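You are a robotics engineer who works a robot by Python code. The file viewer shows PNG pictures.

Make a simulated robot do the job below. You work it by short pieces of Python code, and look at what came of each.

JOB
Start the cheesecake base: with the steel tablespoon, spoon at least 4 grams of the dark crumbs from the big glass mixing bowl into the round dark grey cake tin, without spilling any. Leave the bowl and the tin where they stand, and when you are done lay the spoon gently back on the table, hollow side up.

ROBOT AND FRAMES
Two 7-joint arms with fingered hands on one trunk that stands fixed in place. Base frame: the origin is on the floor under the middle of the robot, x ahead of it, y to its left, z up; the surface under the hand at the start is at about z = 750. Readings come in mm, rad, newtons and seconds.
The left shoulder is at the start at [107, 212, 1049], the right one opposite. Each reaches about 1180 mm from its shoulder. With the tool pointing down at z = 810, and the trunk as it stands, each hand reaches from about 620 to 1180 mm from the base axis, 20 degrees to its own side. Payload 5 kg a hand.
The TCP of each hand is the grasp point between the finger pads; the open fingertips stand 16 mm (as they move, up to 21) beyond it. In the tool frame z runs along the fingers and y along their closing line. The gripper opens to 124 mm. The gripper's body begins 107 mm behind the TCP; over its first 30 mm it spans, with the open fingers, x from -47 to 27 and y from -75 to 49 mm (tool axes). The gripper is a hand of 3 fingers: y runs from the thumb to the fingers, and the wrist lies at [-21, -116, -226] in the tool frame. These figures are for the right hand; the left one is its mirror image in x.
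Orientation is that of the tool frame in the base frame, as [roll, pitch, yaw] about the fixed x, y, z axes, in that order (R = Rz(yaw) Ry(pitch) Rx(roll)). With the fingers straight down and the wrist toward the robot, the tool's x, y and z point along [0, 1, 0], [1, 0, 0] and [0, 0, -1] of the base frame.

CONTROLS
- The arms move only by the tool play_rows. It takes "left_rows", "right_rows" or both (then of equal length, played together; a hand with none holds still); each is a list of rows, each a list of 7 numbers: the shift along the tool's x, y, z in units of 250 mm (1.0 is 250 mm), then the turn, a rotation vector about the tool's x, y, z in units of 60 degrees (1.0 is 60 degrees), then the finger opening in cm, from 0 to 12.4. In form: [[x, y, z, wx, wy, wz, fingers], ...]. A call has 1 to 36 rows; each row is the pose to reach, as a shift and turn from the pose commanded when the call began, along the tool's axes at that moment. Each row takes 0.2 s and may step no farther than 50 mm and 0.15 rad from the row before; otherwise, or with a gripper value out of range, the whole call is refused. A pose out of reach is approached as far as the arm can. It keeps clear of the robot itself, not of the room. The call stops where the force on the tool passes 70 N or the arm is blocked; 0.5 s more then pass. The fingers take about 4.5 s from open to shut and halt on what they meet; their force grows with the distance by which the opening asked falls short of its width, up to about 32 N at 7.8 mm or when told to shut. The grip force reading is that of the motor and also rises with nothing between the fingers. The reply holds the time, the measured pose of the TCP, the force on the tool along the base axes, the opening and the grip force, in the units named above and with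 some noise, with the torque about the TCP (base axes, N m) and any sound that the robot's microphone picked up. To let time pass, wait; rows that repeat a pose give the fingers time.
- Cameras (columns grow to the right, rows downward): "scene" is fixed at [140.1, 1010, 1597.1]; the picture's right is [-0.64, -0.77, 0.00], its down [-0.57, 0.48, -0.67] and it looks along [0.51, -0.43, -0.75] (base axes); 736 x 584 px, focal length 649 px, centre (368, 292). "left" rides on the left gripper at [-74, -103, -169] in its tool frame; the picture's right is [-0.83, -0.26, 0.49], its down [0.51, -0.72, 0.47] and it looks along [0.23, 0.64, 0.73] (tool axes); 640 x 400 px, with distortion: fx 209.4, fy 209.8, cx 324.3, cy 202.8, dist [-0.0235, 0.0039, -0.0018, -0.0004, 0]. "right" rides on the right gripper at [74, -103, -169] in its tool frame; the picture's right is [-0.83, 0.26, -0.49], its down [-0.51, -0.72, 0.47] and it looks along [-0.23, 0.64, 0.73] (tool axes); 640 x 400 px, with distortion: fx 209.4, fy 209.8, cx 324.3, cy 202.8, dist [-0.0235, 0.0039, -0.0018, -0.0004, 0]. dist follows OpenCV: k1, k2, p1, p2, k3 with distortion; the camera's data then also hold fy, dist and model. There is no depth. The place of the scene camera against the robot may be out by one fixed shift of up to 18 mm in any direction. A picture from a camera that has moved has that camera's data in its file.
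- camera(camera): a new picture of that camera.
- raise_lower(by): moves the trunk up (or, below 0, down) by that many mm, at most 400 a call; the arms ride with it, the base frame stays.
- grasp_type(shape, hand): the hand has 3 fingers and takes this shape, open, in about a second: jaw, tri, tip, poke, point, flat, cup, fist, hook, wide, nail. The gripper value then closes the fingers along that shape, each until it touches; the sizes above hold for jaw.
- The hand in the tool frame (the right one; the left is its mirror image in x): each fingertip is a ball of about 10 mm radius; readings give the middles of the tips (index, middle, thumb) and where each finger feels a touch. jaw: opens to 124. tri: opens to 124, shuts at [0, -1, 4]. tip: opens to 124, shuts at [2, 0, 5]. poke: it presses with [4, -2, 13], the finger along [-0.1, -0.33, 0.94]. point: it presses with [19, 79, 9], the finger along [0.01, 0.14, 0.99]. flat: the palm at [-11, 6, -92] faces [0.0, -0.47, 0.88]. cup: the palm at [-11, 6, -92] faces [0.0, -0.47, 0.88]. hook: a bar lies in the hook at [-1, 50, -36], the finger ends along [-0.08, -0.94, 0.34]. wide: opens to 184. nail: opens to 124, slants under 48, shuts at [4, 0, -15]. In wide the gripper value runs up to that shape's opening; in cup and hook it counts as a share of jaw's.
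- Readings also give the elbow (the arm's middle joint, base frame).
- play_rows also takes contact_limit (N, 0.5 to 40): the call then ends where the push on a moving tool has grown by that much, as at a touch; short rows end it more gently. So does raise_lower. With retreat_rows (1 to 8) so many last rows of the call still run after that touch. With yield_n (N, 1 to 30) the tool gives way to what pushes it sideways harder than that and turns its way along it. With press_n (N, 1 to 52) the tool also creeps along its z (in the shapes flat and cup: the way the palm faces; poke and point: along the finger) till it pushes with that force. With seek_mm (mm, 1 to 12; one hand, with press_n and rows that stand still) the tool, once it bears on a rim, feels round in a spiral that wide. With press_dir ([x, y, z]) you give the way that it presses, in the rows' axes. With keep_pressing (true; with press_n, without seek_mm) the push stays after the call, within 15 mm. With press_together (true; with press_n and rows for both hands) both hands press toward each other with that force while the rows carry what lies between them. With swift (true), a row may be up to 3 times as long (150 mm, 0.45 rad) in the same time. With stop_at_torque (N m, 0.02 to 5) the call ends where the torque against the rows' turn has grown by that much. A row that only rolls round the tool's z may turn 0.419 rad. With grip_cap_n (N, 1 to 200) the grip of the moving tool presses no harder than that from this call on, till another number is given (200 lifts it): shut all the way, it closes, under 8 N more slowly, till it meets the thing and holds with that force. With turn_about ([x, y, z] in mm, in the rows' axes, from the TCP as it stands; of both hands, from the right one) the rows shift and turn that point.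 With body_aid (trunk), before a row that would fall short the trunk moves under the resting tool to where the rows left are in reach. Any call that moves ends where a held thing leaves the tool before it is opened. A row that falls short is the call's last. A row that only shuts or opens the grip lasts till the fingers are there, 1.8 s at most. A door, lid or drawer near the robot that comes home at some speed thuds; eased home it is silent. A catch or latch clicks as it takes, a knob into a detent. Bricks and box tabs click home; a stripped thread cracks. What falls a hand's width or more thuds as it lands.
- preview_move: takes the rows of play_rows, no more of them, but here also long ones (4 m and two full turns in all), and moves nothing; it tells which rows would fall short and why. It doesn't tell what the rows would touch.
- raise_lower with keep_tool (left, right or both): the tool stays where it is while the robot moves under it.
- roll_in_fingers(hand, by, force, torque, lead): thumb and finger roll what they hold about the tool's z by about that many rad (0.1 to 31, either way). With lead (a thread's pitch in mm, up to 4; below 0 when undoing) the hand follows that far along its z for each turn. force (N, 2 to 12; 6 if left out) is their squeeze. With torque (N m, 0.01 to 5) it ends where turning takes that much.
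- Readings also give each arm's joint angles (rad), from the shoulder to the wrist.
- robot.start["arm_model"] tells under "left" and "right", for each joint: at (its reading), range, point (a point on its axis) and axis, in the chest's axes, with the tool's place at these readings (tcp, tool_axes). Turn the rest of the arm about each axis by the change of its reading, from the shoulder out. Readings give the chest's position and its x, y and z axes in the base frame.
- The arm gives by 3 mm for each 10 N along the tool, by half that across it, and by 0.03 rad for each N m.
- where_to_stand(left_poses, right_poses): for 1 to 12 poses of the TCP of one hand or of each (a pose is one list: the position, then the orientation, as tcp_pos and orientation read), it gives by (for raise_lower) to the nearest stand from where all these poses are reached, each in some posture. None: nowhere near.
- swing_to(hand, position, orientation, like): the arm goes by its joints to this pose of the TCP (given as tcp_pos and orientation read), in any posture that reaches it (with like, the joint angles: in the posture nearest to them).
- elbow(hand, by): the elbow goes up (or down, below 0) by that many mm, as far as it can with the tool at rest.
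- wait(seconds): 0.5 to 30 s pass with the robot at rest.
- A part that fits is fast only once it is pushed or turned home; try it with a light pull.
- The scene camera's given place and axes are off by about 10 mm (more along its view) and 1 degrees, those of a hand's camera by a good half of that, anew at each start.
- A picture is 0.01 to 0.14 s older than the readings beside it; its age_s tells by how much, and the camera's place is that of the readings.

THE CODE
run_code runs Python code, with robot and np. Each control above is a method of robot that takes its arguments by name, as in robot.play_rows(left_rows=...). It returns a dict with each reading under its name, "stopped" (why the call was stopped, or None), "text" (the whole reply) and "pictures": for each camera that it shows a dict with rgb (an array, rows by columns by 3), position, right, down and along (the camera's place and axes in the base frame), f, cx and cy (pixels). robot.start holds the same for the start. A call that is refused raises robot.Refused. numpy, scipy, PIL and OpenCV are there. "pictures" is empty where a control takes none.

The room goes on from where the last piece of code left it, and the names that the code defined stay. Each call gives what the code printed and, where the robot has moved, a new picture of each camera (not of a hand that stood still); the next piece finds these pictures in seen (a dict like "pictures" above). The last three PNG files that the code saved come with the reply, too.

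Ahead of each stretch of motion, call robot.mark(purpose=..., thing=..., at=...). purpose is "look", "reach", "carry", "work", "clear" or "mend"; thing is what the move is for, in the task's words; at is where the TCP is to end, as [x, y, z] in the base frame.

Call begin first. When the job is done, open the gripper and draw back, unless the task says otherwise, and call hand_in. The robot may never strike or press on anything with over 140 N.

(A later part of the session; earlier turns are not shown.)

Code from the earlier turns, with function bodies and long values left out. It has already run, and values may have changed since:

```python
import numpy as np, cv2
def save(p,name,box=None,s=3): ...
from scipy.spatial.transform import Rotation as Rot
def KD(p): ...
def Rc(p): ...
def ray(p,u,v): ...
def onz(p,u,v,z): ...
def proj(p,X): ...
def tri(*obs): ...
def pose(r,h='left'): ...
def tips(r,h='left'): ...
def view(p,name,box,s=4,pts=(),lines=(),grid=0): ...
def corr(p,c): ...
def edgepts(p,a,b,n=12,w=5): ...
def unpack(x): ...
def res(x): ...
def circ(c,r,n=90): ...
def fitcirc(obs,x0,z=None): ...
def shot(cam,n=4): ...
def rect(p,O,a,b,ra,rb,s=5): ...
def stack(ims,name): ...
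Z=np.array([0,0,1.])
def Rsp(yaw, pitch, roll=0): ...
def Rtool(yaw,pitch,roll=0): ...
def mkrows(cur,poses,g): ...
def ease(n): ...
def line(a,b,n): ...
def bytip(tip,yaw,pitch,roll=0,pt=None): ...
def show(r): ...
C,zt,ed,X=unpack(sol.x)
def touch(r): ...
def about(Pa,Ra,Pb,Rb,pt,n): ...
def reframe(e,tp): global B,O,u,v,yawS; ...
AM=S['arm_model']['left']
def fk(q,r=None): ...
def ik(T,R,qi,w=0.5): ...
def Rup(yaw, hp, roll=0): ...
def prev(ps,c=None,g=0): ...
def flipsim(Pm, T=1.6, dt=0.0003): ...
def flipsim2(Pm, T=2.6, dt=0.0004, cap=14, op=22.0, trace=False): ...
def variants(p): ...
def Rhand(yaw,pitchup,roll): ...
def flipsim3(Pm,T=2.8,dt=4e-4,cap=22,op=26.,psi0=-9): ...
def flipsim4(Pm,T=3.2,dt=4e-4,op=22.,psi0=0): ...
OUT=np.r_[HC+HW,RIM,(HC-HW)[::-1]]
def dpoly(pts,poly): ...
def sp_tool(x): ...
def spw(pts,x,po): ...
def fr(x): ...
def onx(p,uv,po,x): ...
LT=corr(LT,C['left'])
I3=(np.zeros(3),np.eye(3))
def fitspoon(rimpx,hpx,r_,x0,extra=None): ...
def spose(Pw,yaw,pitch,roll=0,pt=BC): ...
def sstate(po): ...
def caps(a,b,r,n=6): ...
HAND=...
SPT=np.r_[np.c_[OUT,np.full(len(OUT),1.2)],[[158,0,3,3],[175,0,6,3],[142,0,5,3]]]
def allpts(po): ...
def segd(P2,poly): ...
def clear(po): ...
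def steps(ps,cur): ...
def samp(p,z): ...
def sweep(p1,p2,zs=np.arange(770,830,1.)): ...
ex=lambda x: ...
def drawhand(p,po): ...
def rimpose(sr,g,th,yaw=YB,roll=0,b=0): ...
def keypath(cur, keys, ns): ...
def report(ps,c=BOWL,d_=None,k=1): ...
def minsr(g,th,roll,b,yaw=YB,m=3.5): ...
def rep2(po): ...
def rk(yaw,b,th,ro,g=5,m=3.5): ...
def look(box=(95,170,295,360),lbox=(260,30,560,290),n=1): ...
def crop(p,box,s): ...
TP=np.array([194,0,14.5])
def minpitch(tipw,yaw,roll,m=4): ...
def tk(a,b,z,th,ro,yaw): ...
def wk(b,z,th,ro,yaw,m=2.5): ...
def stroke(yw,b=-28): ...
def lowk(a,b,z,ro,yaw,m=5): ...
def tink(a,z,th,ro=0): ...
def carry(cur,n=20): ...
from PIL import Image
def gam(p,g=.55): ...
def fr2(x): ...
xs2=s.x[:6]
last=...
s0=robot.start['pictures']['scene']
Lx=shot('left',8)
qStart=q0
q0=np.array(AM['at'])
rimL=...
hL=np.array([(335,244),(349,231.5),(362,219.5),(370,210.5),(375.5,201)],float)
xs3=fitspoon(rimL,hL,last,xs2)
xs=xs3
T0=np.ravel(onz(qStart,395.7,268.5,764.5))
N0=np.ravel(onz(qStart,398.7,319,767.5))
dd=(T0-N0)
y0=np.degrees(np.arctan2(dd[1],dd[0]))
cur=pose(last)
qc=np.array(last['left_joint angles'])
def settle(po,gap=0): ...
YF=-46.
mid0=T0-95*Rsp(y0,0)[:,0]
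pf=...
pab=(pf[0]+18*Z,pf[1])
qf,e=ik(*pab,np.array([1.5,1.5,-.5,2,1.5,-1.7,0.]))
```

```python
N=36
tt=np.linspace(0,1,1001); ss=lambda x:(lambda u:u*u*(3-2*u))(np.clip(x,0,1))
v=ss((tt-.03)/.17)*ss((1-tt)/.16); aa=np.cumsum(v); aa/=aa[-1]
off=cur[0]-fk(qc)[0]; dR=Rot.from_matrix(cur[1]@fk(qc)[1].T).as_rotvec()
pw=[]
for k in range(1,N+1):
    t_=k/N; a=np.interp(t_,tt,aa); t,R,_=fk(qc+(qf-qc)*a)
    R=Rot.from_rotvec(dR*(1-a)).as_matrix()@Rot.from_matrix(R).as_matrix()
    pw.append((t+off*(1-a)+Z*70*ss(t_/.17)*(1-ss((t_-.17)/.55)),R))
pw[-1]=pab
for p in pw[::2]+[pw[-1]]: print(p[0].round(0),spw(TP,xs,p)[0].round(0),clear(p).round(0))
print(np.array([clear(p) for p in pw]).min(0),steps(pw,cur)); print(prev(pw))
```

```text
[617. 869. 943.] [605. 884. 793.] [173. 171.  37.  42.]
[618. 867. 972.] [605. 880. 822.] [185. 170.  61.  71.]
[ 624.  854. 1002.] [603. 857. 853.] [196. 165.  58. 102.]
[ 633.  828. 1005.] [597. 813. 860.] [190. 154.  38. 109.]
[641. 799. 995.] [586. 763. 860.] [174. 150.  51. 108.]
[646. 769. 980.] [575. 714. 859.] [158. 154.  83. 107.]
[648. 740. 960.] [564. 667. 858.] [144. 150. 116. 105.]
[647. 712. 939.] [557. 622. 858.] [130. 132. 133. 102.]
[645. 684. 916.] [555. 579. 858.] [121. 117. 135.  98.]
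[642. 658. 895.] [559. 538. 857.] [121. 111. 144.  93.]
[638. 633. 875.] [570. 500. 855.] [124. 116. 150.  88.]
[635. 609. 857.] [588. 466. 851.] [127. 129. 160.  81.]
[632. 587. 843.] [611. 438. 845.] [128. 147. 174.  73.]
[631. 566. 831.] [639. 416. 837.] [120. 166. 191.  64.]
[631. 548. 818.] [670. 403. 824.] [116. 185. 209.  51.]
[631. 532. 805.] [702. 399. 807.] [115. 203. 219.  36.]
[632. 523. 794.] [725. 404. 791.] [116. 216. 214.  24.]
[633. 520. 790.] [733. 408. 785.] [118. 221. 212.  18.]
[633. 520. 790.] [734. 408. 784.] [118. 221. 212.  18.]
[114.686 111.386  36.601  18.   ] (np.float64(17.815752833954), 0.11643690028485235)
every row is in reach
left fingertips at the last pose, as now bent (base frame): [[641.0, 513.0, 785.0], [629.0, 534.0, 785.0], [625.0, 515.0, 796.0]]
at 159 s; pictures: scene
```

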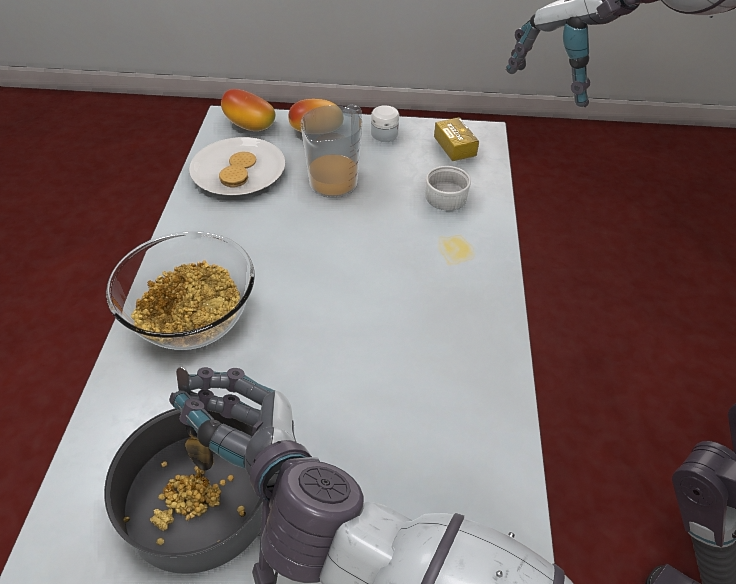

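```python
robot.mark(purpose='carry',thing='steel tablespoon back to its place on the table',at=[float(v) for v in pf[0]])
try:
    last=robot.play_rows(left_rows=mkrows(cur,pw,0)); show(last)
except robot.Refused as e: print('refused',e)
print(sstate(pose(last)),clear(pose(last)))
Lx,sx=look(box=(280,200,480,420),n=4)
```

```text
stopped: None
t: 166.1
left_tcp_pos: [635.0, 519.8, 792.3]
left_orientation: [-2.57, 0.131, 2.012]
left_contact_force: [1.1, 0.2, -0.8]
left_torque: [0.01, 0.04, 0.01]
left_opening: 1.4
left_grasp_force: 29.8
left_shape: jaw
left_fingertips: [[-7.5, 6.9, 4.2], [16.0, 3.8, 2.7], [-0.3, -11.4, 1.2]]
left_touch: [[-8.7, 0.2, 3.7], [15.3, -3.2, 2.0], [0.8, -2.9, 2.6]]
left_joint angles: [2.138, 1.447, -1.48, 1.763, 1.602, -1.422, 0.757]
left_elbow: [199.4, 680.5, 1045.4]
left joints allow a turn about the tool's z of: [2.269, -1.92]
(array([713.371, 433.618, 787.809]), array([-45.945,   2.791,  49.929])) [116.103 218.737 212.468  20.982]
at 166 s; pictures: scene, left, c.png, b.png
```

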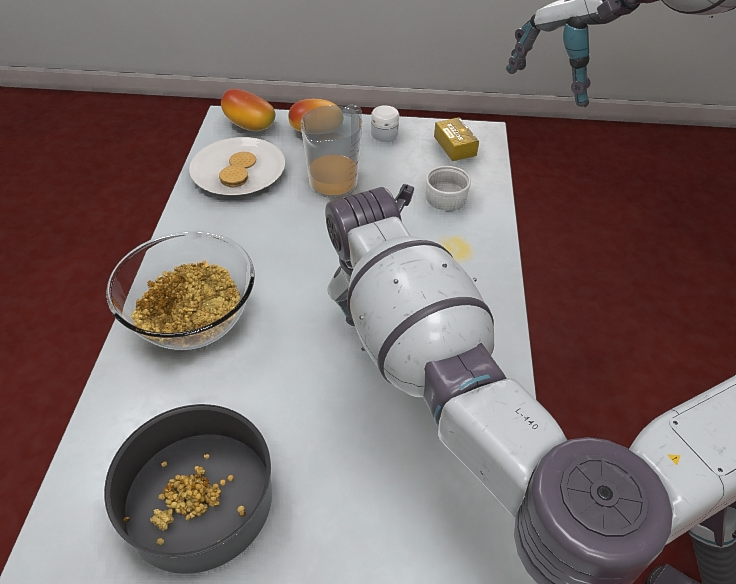

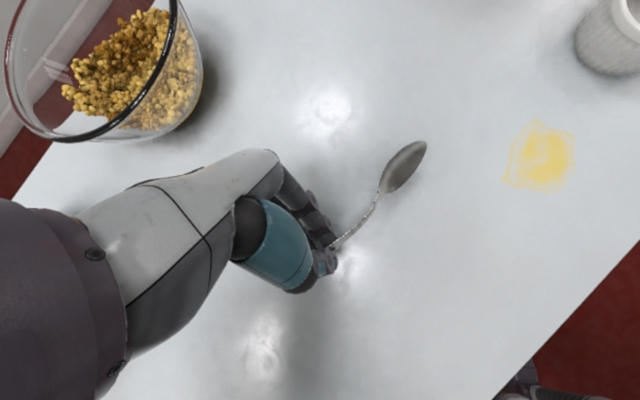

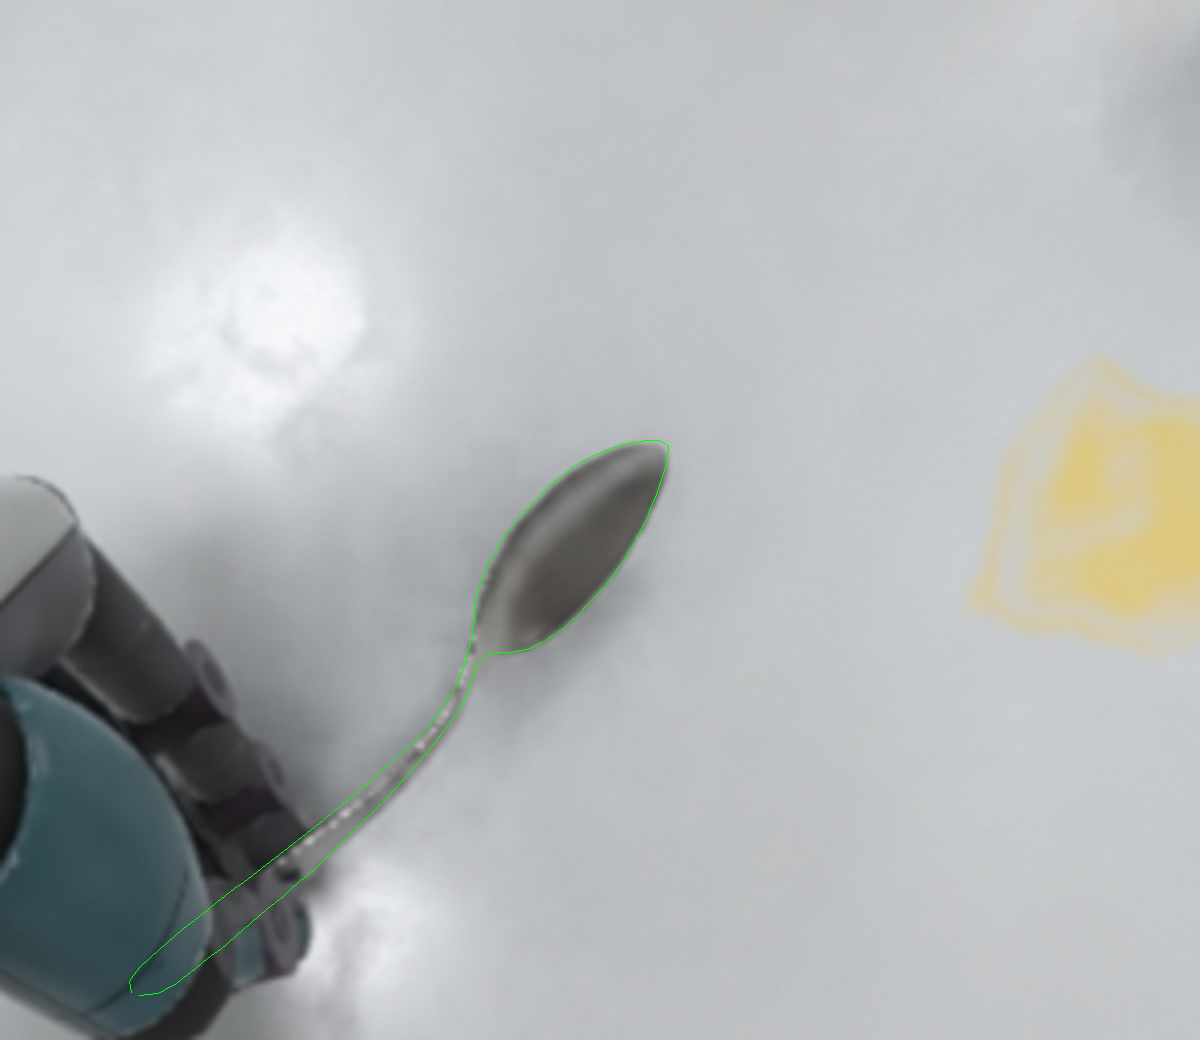

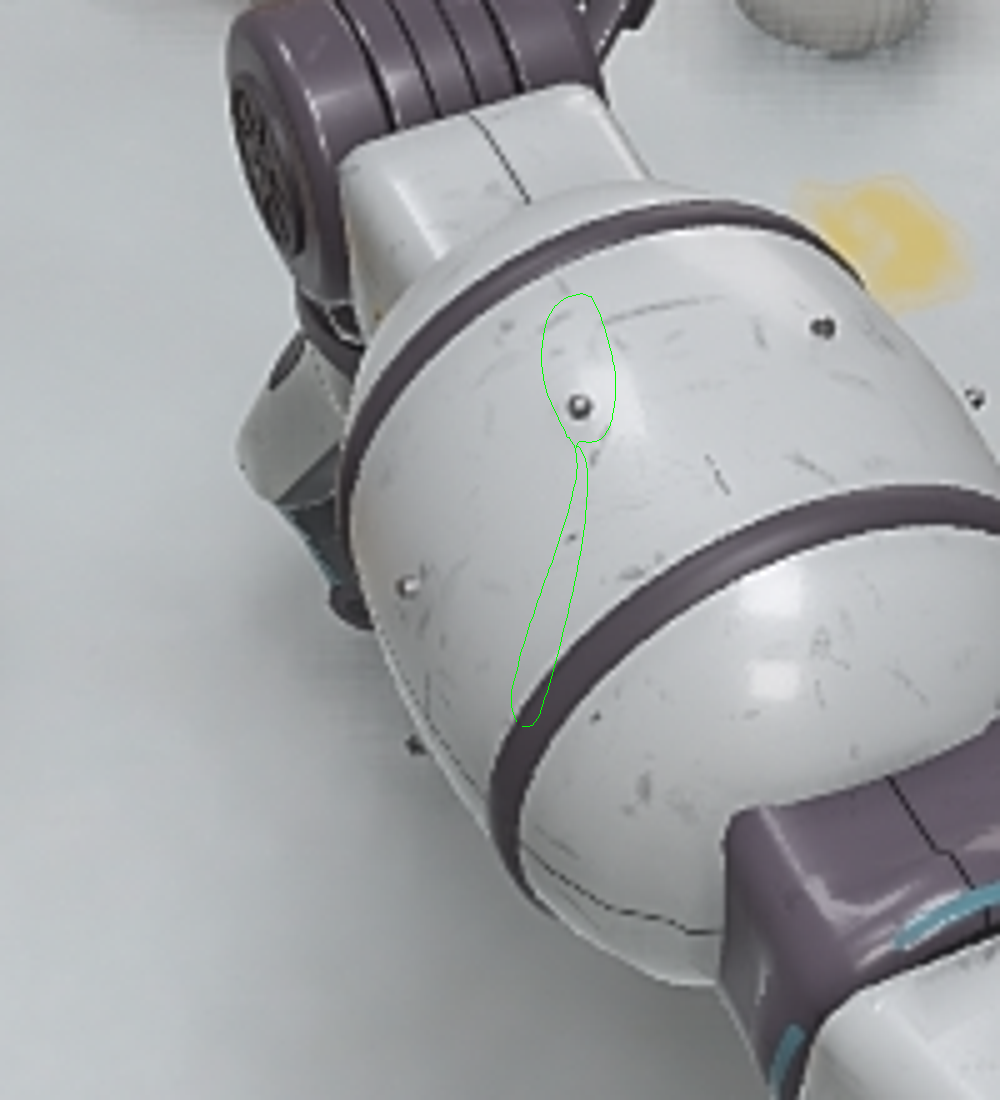

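```python
cur=pose(last)
dz=np.cumsum([2,3.5,3.5,3.5,2.5,2,1.5,1,1,1,1,1,1])
robot.mark(purpose='carry',thing='set the steel tablespoon down on the table',at=[float(v) for v in cur[0]-21*Z])
last=robot.play_rows(left_rows=mkrows(cur,[(cur[0]-d*Z,cur[1]) for d in dz],0),contact_limit=2.5); show(last)
print(sstate(pose(last)),clear(pose(last)),tips(last))
Lx=shot('left',4); view(Lx,'c.png',(260,110,460,310),5,lines=[proj(LT,spw(OUT,xs,I3))])
Rx=shot('right',4); qR=corr(Rx,C['right']); c=np.ravel(proj(qR,pose(last)[0][None])); print(c)
Image.fromarray(Rx['rgb']).resize((1280,800),Image.LANCZOS).save('r.png')
```

```text
stopped: stopped in row 13 (left hand): the force on the tool changed by as much as was asked; the commanded pose now lies on the row's line, as far along as the tool got
t: 169.3
left_tcp_pos: [634.3, 519.4, 768.9]
left_orientation: [-2.573, 0.134, 2.009]
left_contact_force: [-0.2, -0.3, -0.3]
left_torque: [-0.02, 0.03, -0.02]
left_opening: 2.3
left_grasp_force: 29.5
left_shape: jaw
left_fingertips: [[-8.6, 6.2, 3.9], [11.8, 4.1, 2.4], [-0.3, -11.4, 1.2]]
left_touch: [[-9.1, -0.4, 3.3], [10.1, -2.8, 3.8], [1.3, -4.6, 3.4]]
left_joint angles: [2.101, 1.445, -1.489, 1.761, 1.59, -1.377, 0.756]
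left_elbow: [204.0, 683.6, 1036.6]
left joints allow a turn about the tool's z of: [2.269, -2.094]
stopped in row 13 (left hand): the force on the tool changed by as much as was asked; the commanded pose now lies on the row's line, as far along as the tool got
(array([712.463, 433.008, 764.844]), array([-46.089,   2.574,  50.035])) [117.584 225.92  209.821  -2.011] [[641.121 512.207 763.484]
 [631.536 530.395 763.131]
 [624.852 515.401 774.021]]
[-89.688 214.812]
at 169 s; pictures: scene, left, c.png, r.png
```

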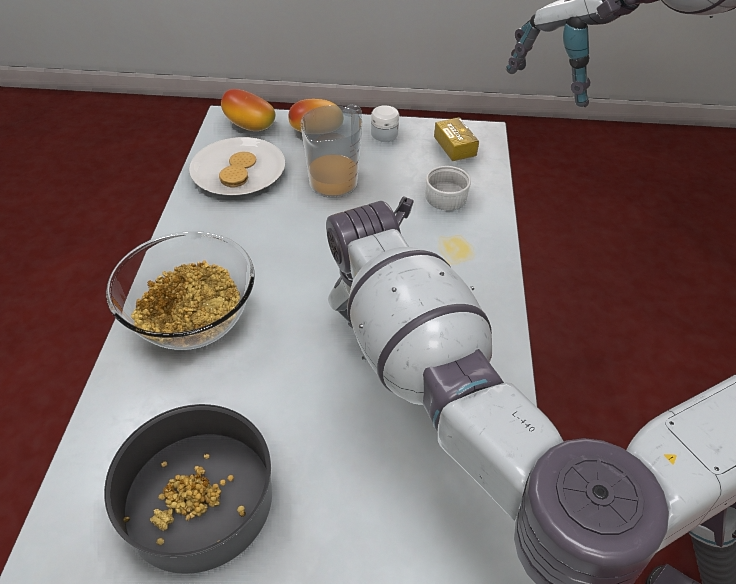

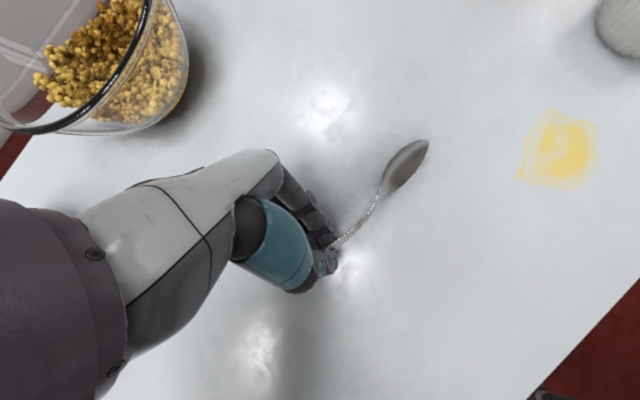

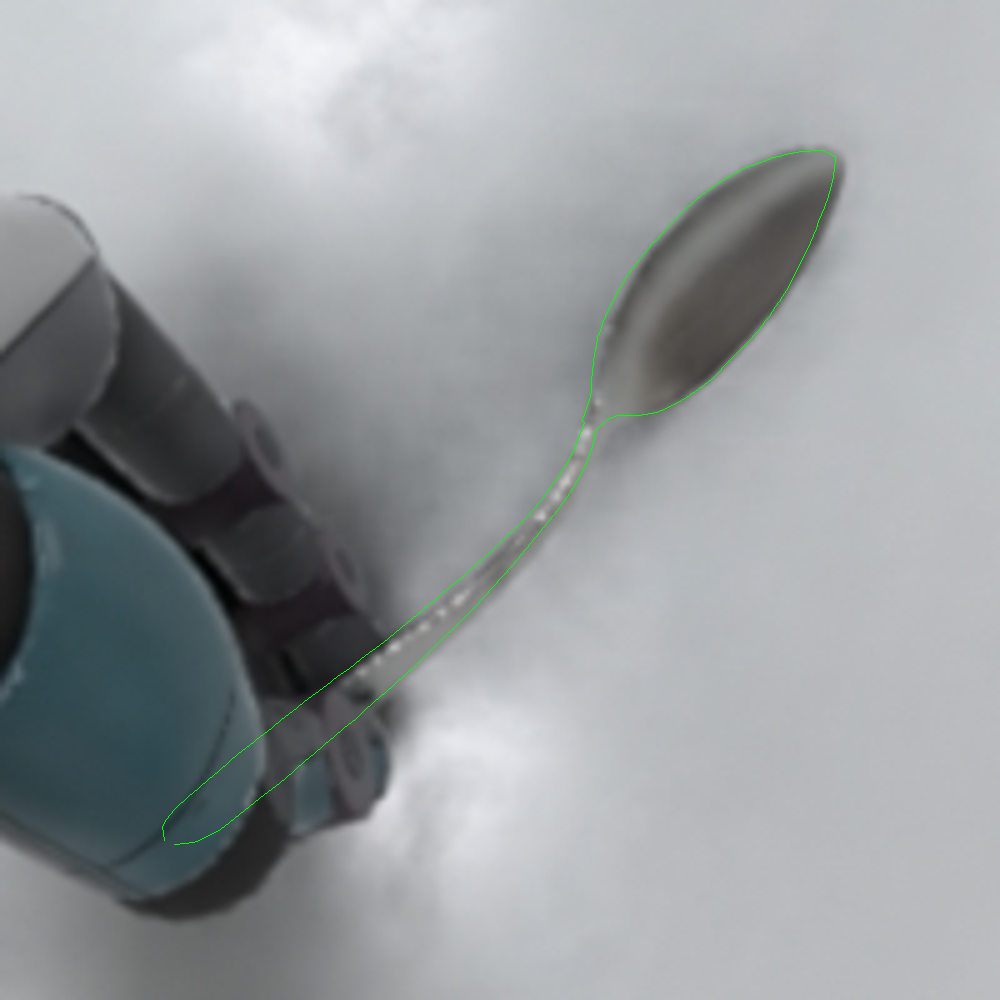

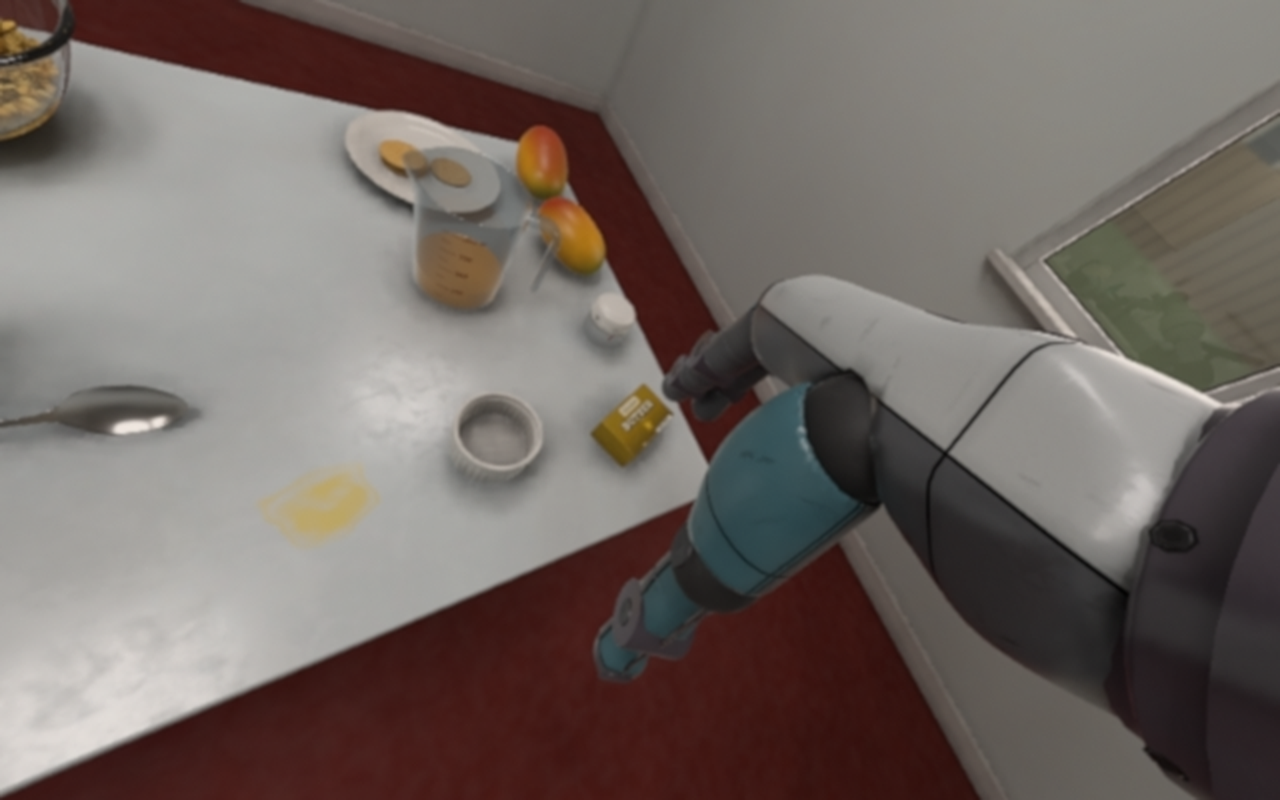

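```python
cur=pose(last); t,R=cur
yh=R[:,1]*[1,1,0]; yh/=np.linalg.norm(yh); ax=np.cross(yh,Z)   # turning about ax raises yh
Pf=t+R@np.array([2,5.2,3.2])
gs=np.array([3.2,6.4,6.4,9.6,9.6,12.8,12.8,16,19.2,22.4,25.6,28.8,32,35.2])/10
ys=[9,12.5,13.5,14.5,15.2,16,17,18,19.6,21.2,22.8,24.4,26,27.6]
hs=[3,5.5,6.5,8,9,10.5,12,13.5,15,17,19,21,22.5,24]
zs=[-1,-1.2,-1,-.7,-.4,0,0,0,0,0,0,0,0,0]
tl=[2.5,5,7,9,11,12.5,14,15,16,17,17.5,18,18,18]
pr=[]
for y_,h_,z_,a_ in zip(ys,hs,zs,tl):
    Rk=Rot.from_rotvec(ax*np.radians(a_)).as_matrix()@R
    pr.append((Pf+h_*yh+z_*Z-Rk@np.array([2,y_,4.]),Rk))
for p in pr: print(p[0].round(1),np.degrees(np.arcsin(p[1][2,1])).round(1))
robot.mark(purpose='clear',thing='let go of the steel tablespoon on the table',at=[float(v) for v in pr[-1][0]])
last=robot.play_rows(left_rows=mkrows(cur,pr,gs)); show(last); print([l for l in last['text'].splitlines() if 'sound' in l or 'hear' in l]); print(tips(last))
Lx=shot('left',4); view(Lx,'c.png',(260,110,460,310),5)
Rx=shot('right',4); view(Rx,'r.png',(0,150,140,260),7)
```

```text
[634.1 519.5 770.4] -29.8
[633.2 519.1 771.5] -27.3
[633.  519.1 771.8] -25.3
[633.2 519.1 772.1] -23.3
[633.2 519.1 772.3] -21.3
[633.7 519.3 772.6] -19.8
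[634.  519.4 772.6] -18.3
[634.4 519.6 772.6] -17.3
[634.2 519.5 772.8] -16.3
[634.5 519.6 772.9] -15.3
[634.8 519.7 773.1] -14.8
[635.1 519.8 773.3] -14.3
[635.1 519.8 773.7] -14.3
[635.  519.8 774.1] -14.3
stopped: None
t: 172.5
left_tcp_pos: [634.8, 519.0, 774.9]
left_orientation: [-2.884, 0.149, 1.963]
left_contact_force: [-0.6, 0.5, 0.0]
left_torque: [0.0, 0.01, 0.0]
left_opening: 34.8
left_grasp_force: 0.1
left_shape: jaw
left_fingertips: [[-9.4, 26.7, 5.5], [14.9, 27.0, 5.3], [0.5, -28.5, 2.9]]
left_joint angles: [2.07, 1.573, -1.475, 1.972, 1.353, -1.136, 0.871]
left_elbow: [144.5, 689.1, 1044.2]
left joints allow a turn about the tool's z of: [3.491, -2.443]
[]
[[661.605 518.08  764.309]
 [652.728 540.433 760.818]
 [608.208 509.252 779.233]]
at 173 s; pictures: scene, left, c.png, r.png
```

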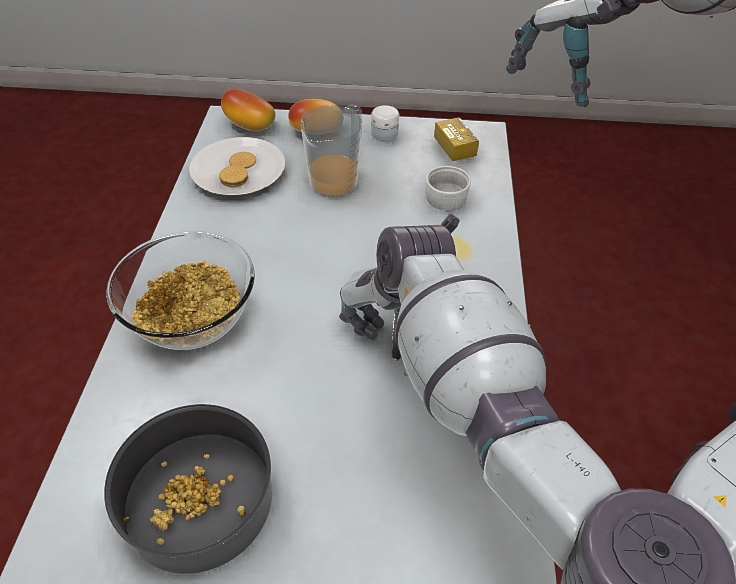

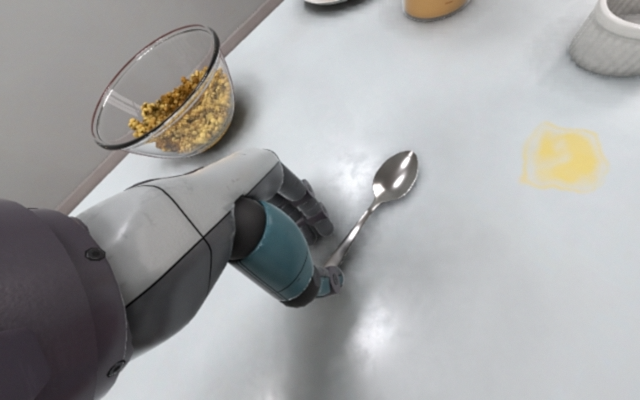

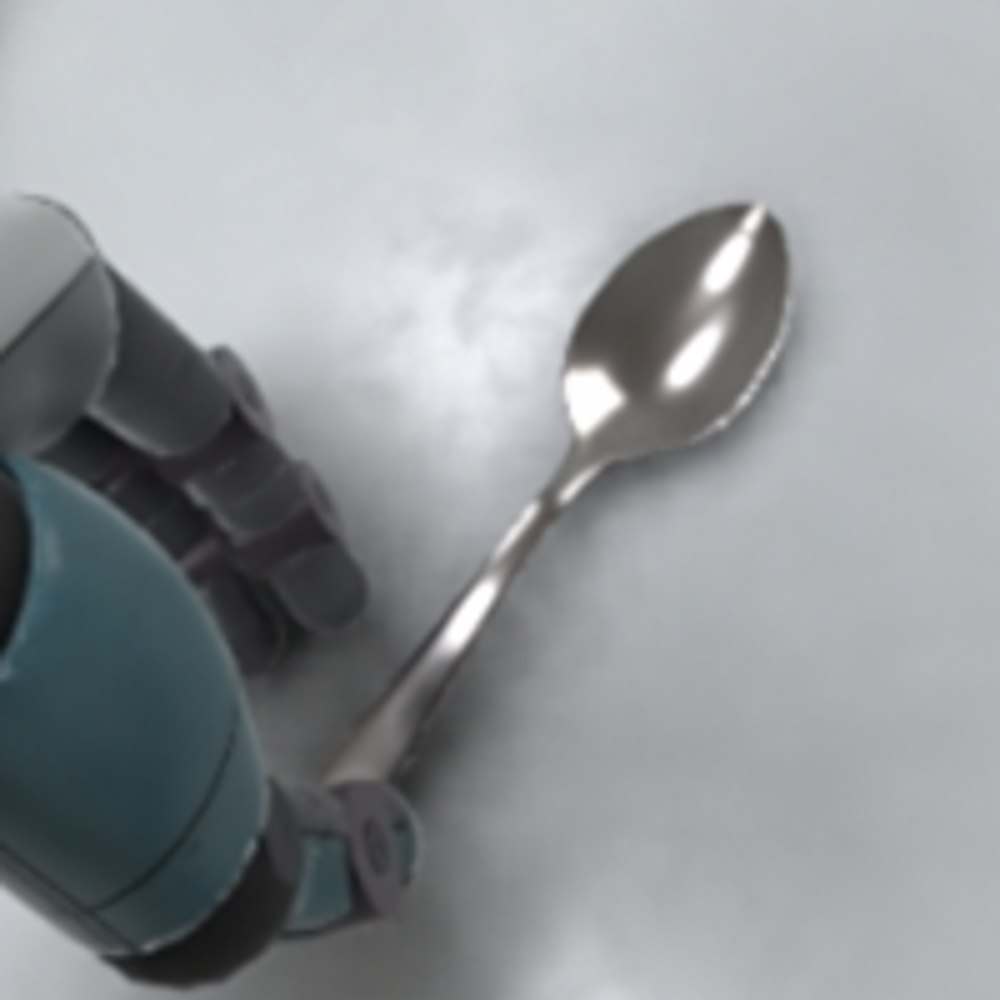

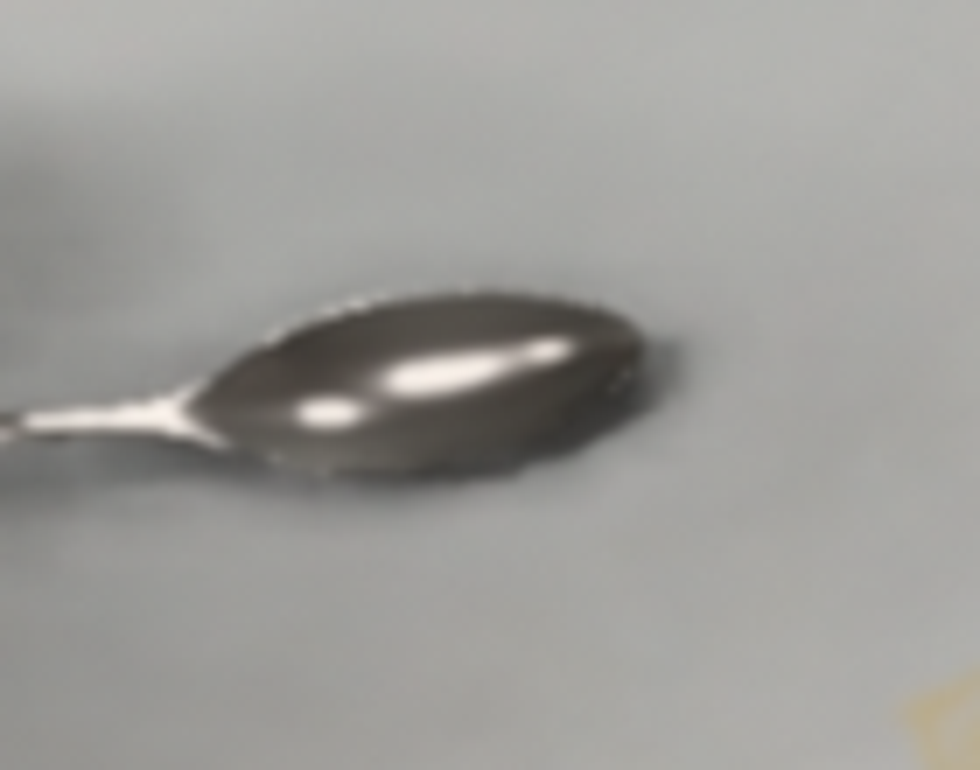

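```python
cur=pose(last); Rend=pose(robot.start)[1]; tend=np.array([680,510,990.])
rv=Rot.from_matrix(Rend@cur[1].T).as_rotvec(); n=13
pu=[(np.r_[(cur[0]+(tend-cur[0])*a*a)[:2],cur[0][2]+(tend[2]-cur[0][2])*a],Rot.from_rotvec(rv*a).as_matrix()@cur[1]) for a in ease(n)]
g=np.r_[3.52,3.52,np.linspace(4.05,9.5,n-2)]
print(steps(pu,cur)); pv=prev(pu); print(pv)
robot.mark(purpose='clear',thing='draw the hand back from the steel tablespoon',at=[float(v) for v in tend])
last=robot.play_rows(left_rows=mkrows(cur,pu,g)); show(last)
sx=shot('scene',6)
a=sx['rgb'].astype(float); b0=robot.start['pictures']['scene']['rgb'].astype(float)
Image.fromarray(sx['rgb']).resize((1472,1168),Image.LANCZOS).save('s.png')
Image.fromarray(np.clip(np.abs(a-b0)*3,0,255).astype(np.uint8)).resize((1472,1168)).save('d.png')
Image.fromarray(np.hstack([b0[250:390,350:450],a[250:390,350:450]]).astype(np.uint8)).resize((1200,840),Image.BICUBIC).save('e.png')
```

```text
(np.float64(25.332466346049454), 0.0548152103224983)
every row is in reach
left fingertips at the last pose, as now bent (base frame): [[707.0, 502.0, 985.0], [707.0, 526.0, 985.0], [652.0, 512.0, 987.0]]
stopped: None
t: 175.6
left_tcp_pos: [679.7, 512.8, 989.1]
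left_orientation: [-3.141, 0.001, 1.574]
left_contact_force: [0.7, -0.2, 0.4]
left_torque: [-0.03, 0.01, 0.02]
left_opening: 89.4
left_grasp_force: 0.0
left_shape: jaw
left_fingertips: [[-8.8, 55.7, 5.2], [16.9, 54.8, 5.9], [-0.6, -56.1, 2.7]]
left_joint angles: [2.203, 1.492, -1.166, 1.93, 1.426, -1.335, 0.449]
left_elbow: [174.9, 683.1, 1058.9]
left joints allow a turn about the tool's z of: [2.618, -1.222]
at 176 s; pictures: scene, left, s.png, d.png, e.png
```

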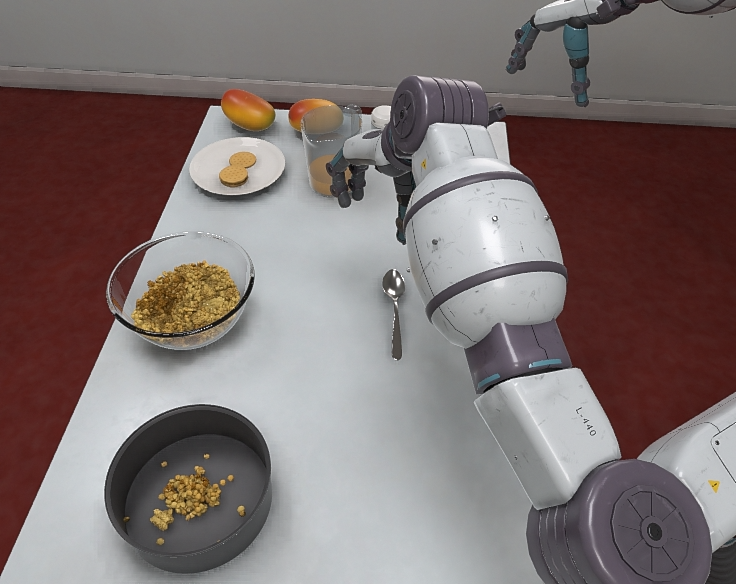

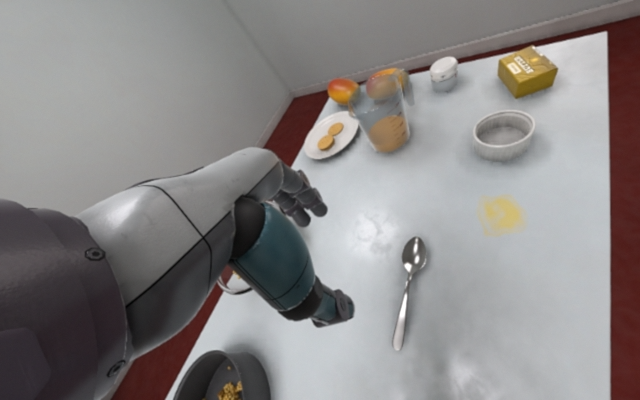

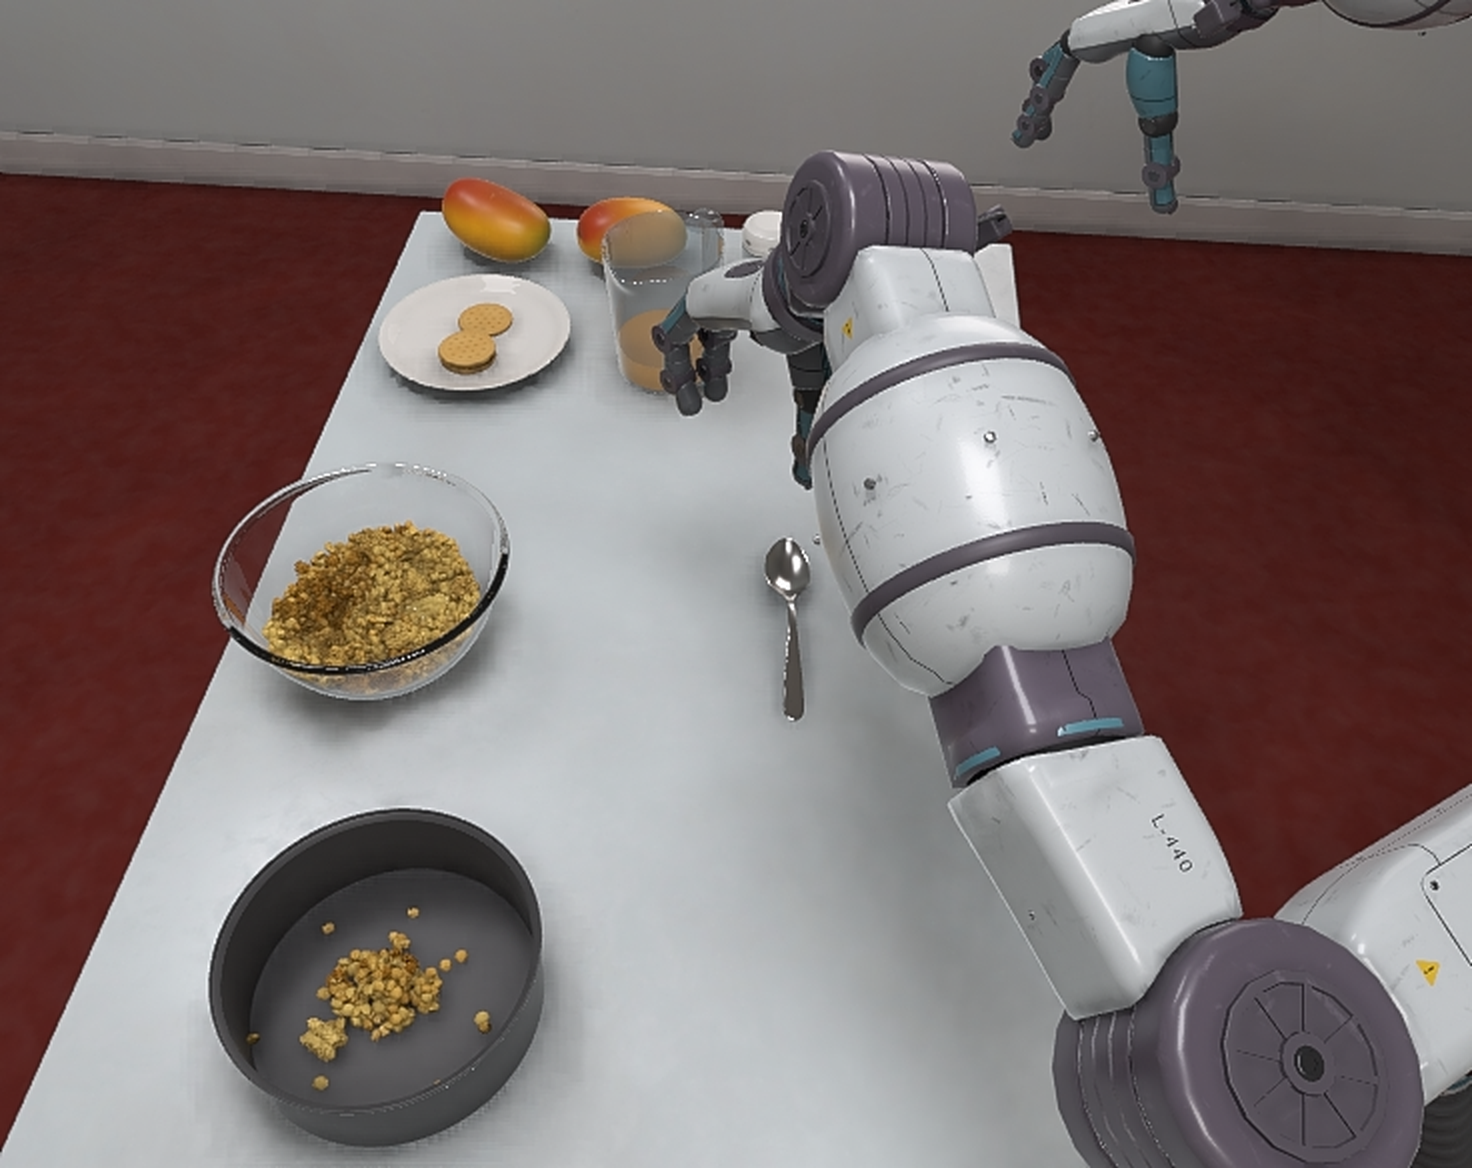

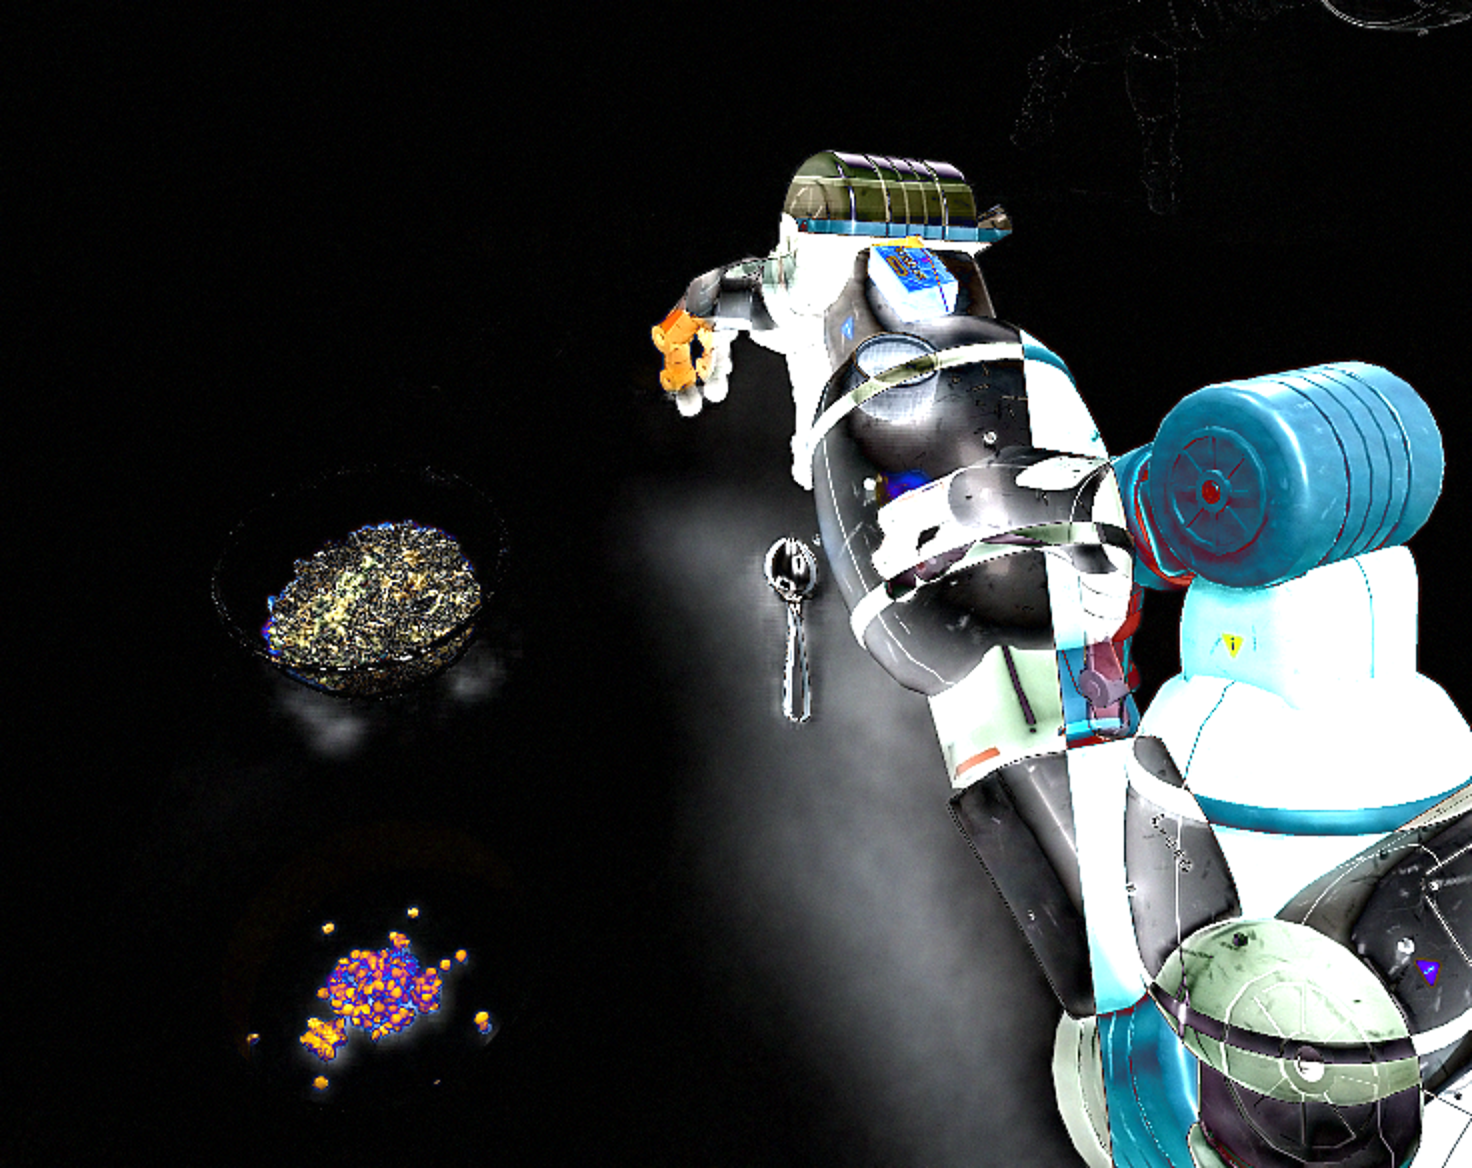

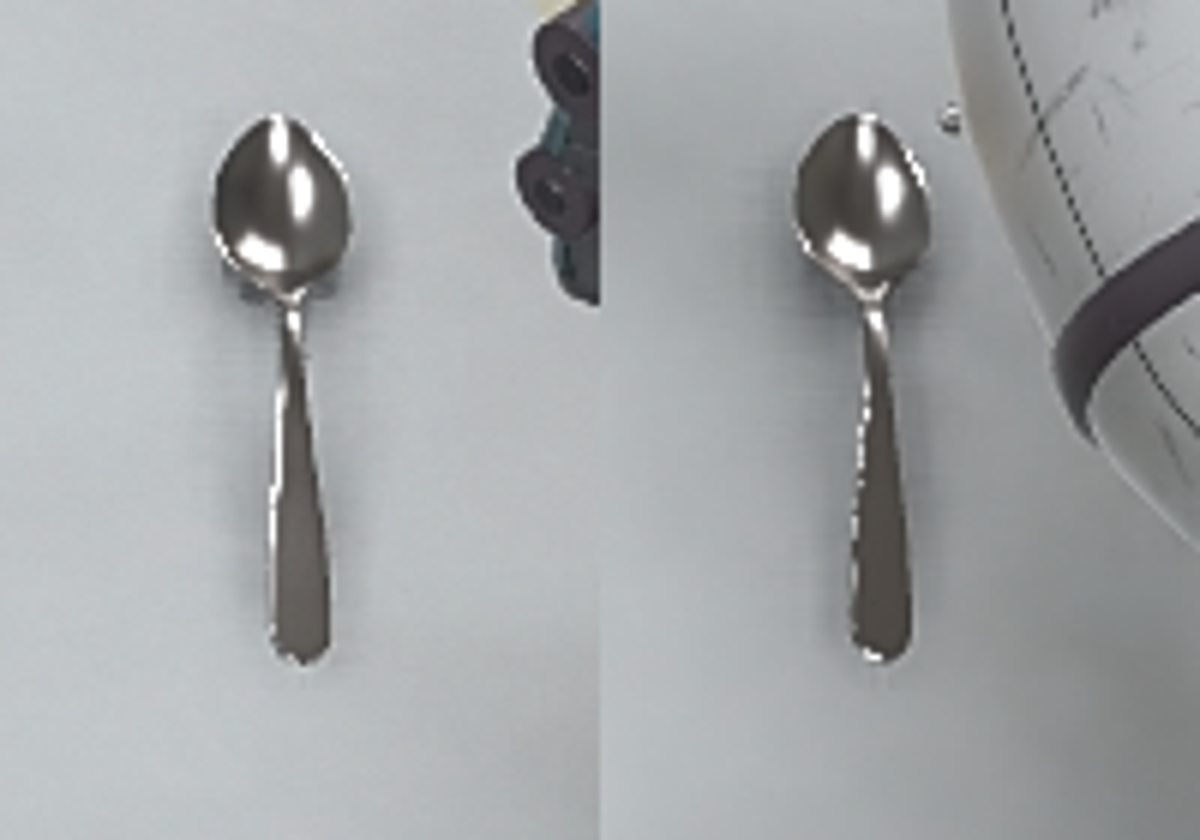

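Request:
hand_in()

```text
Handed in.
```

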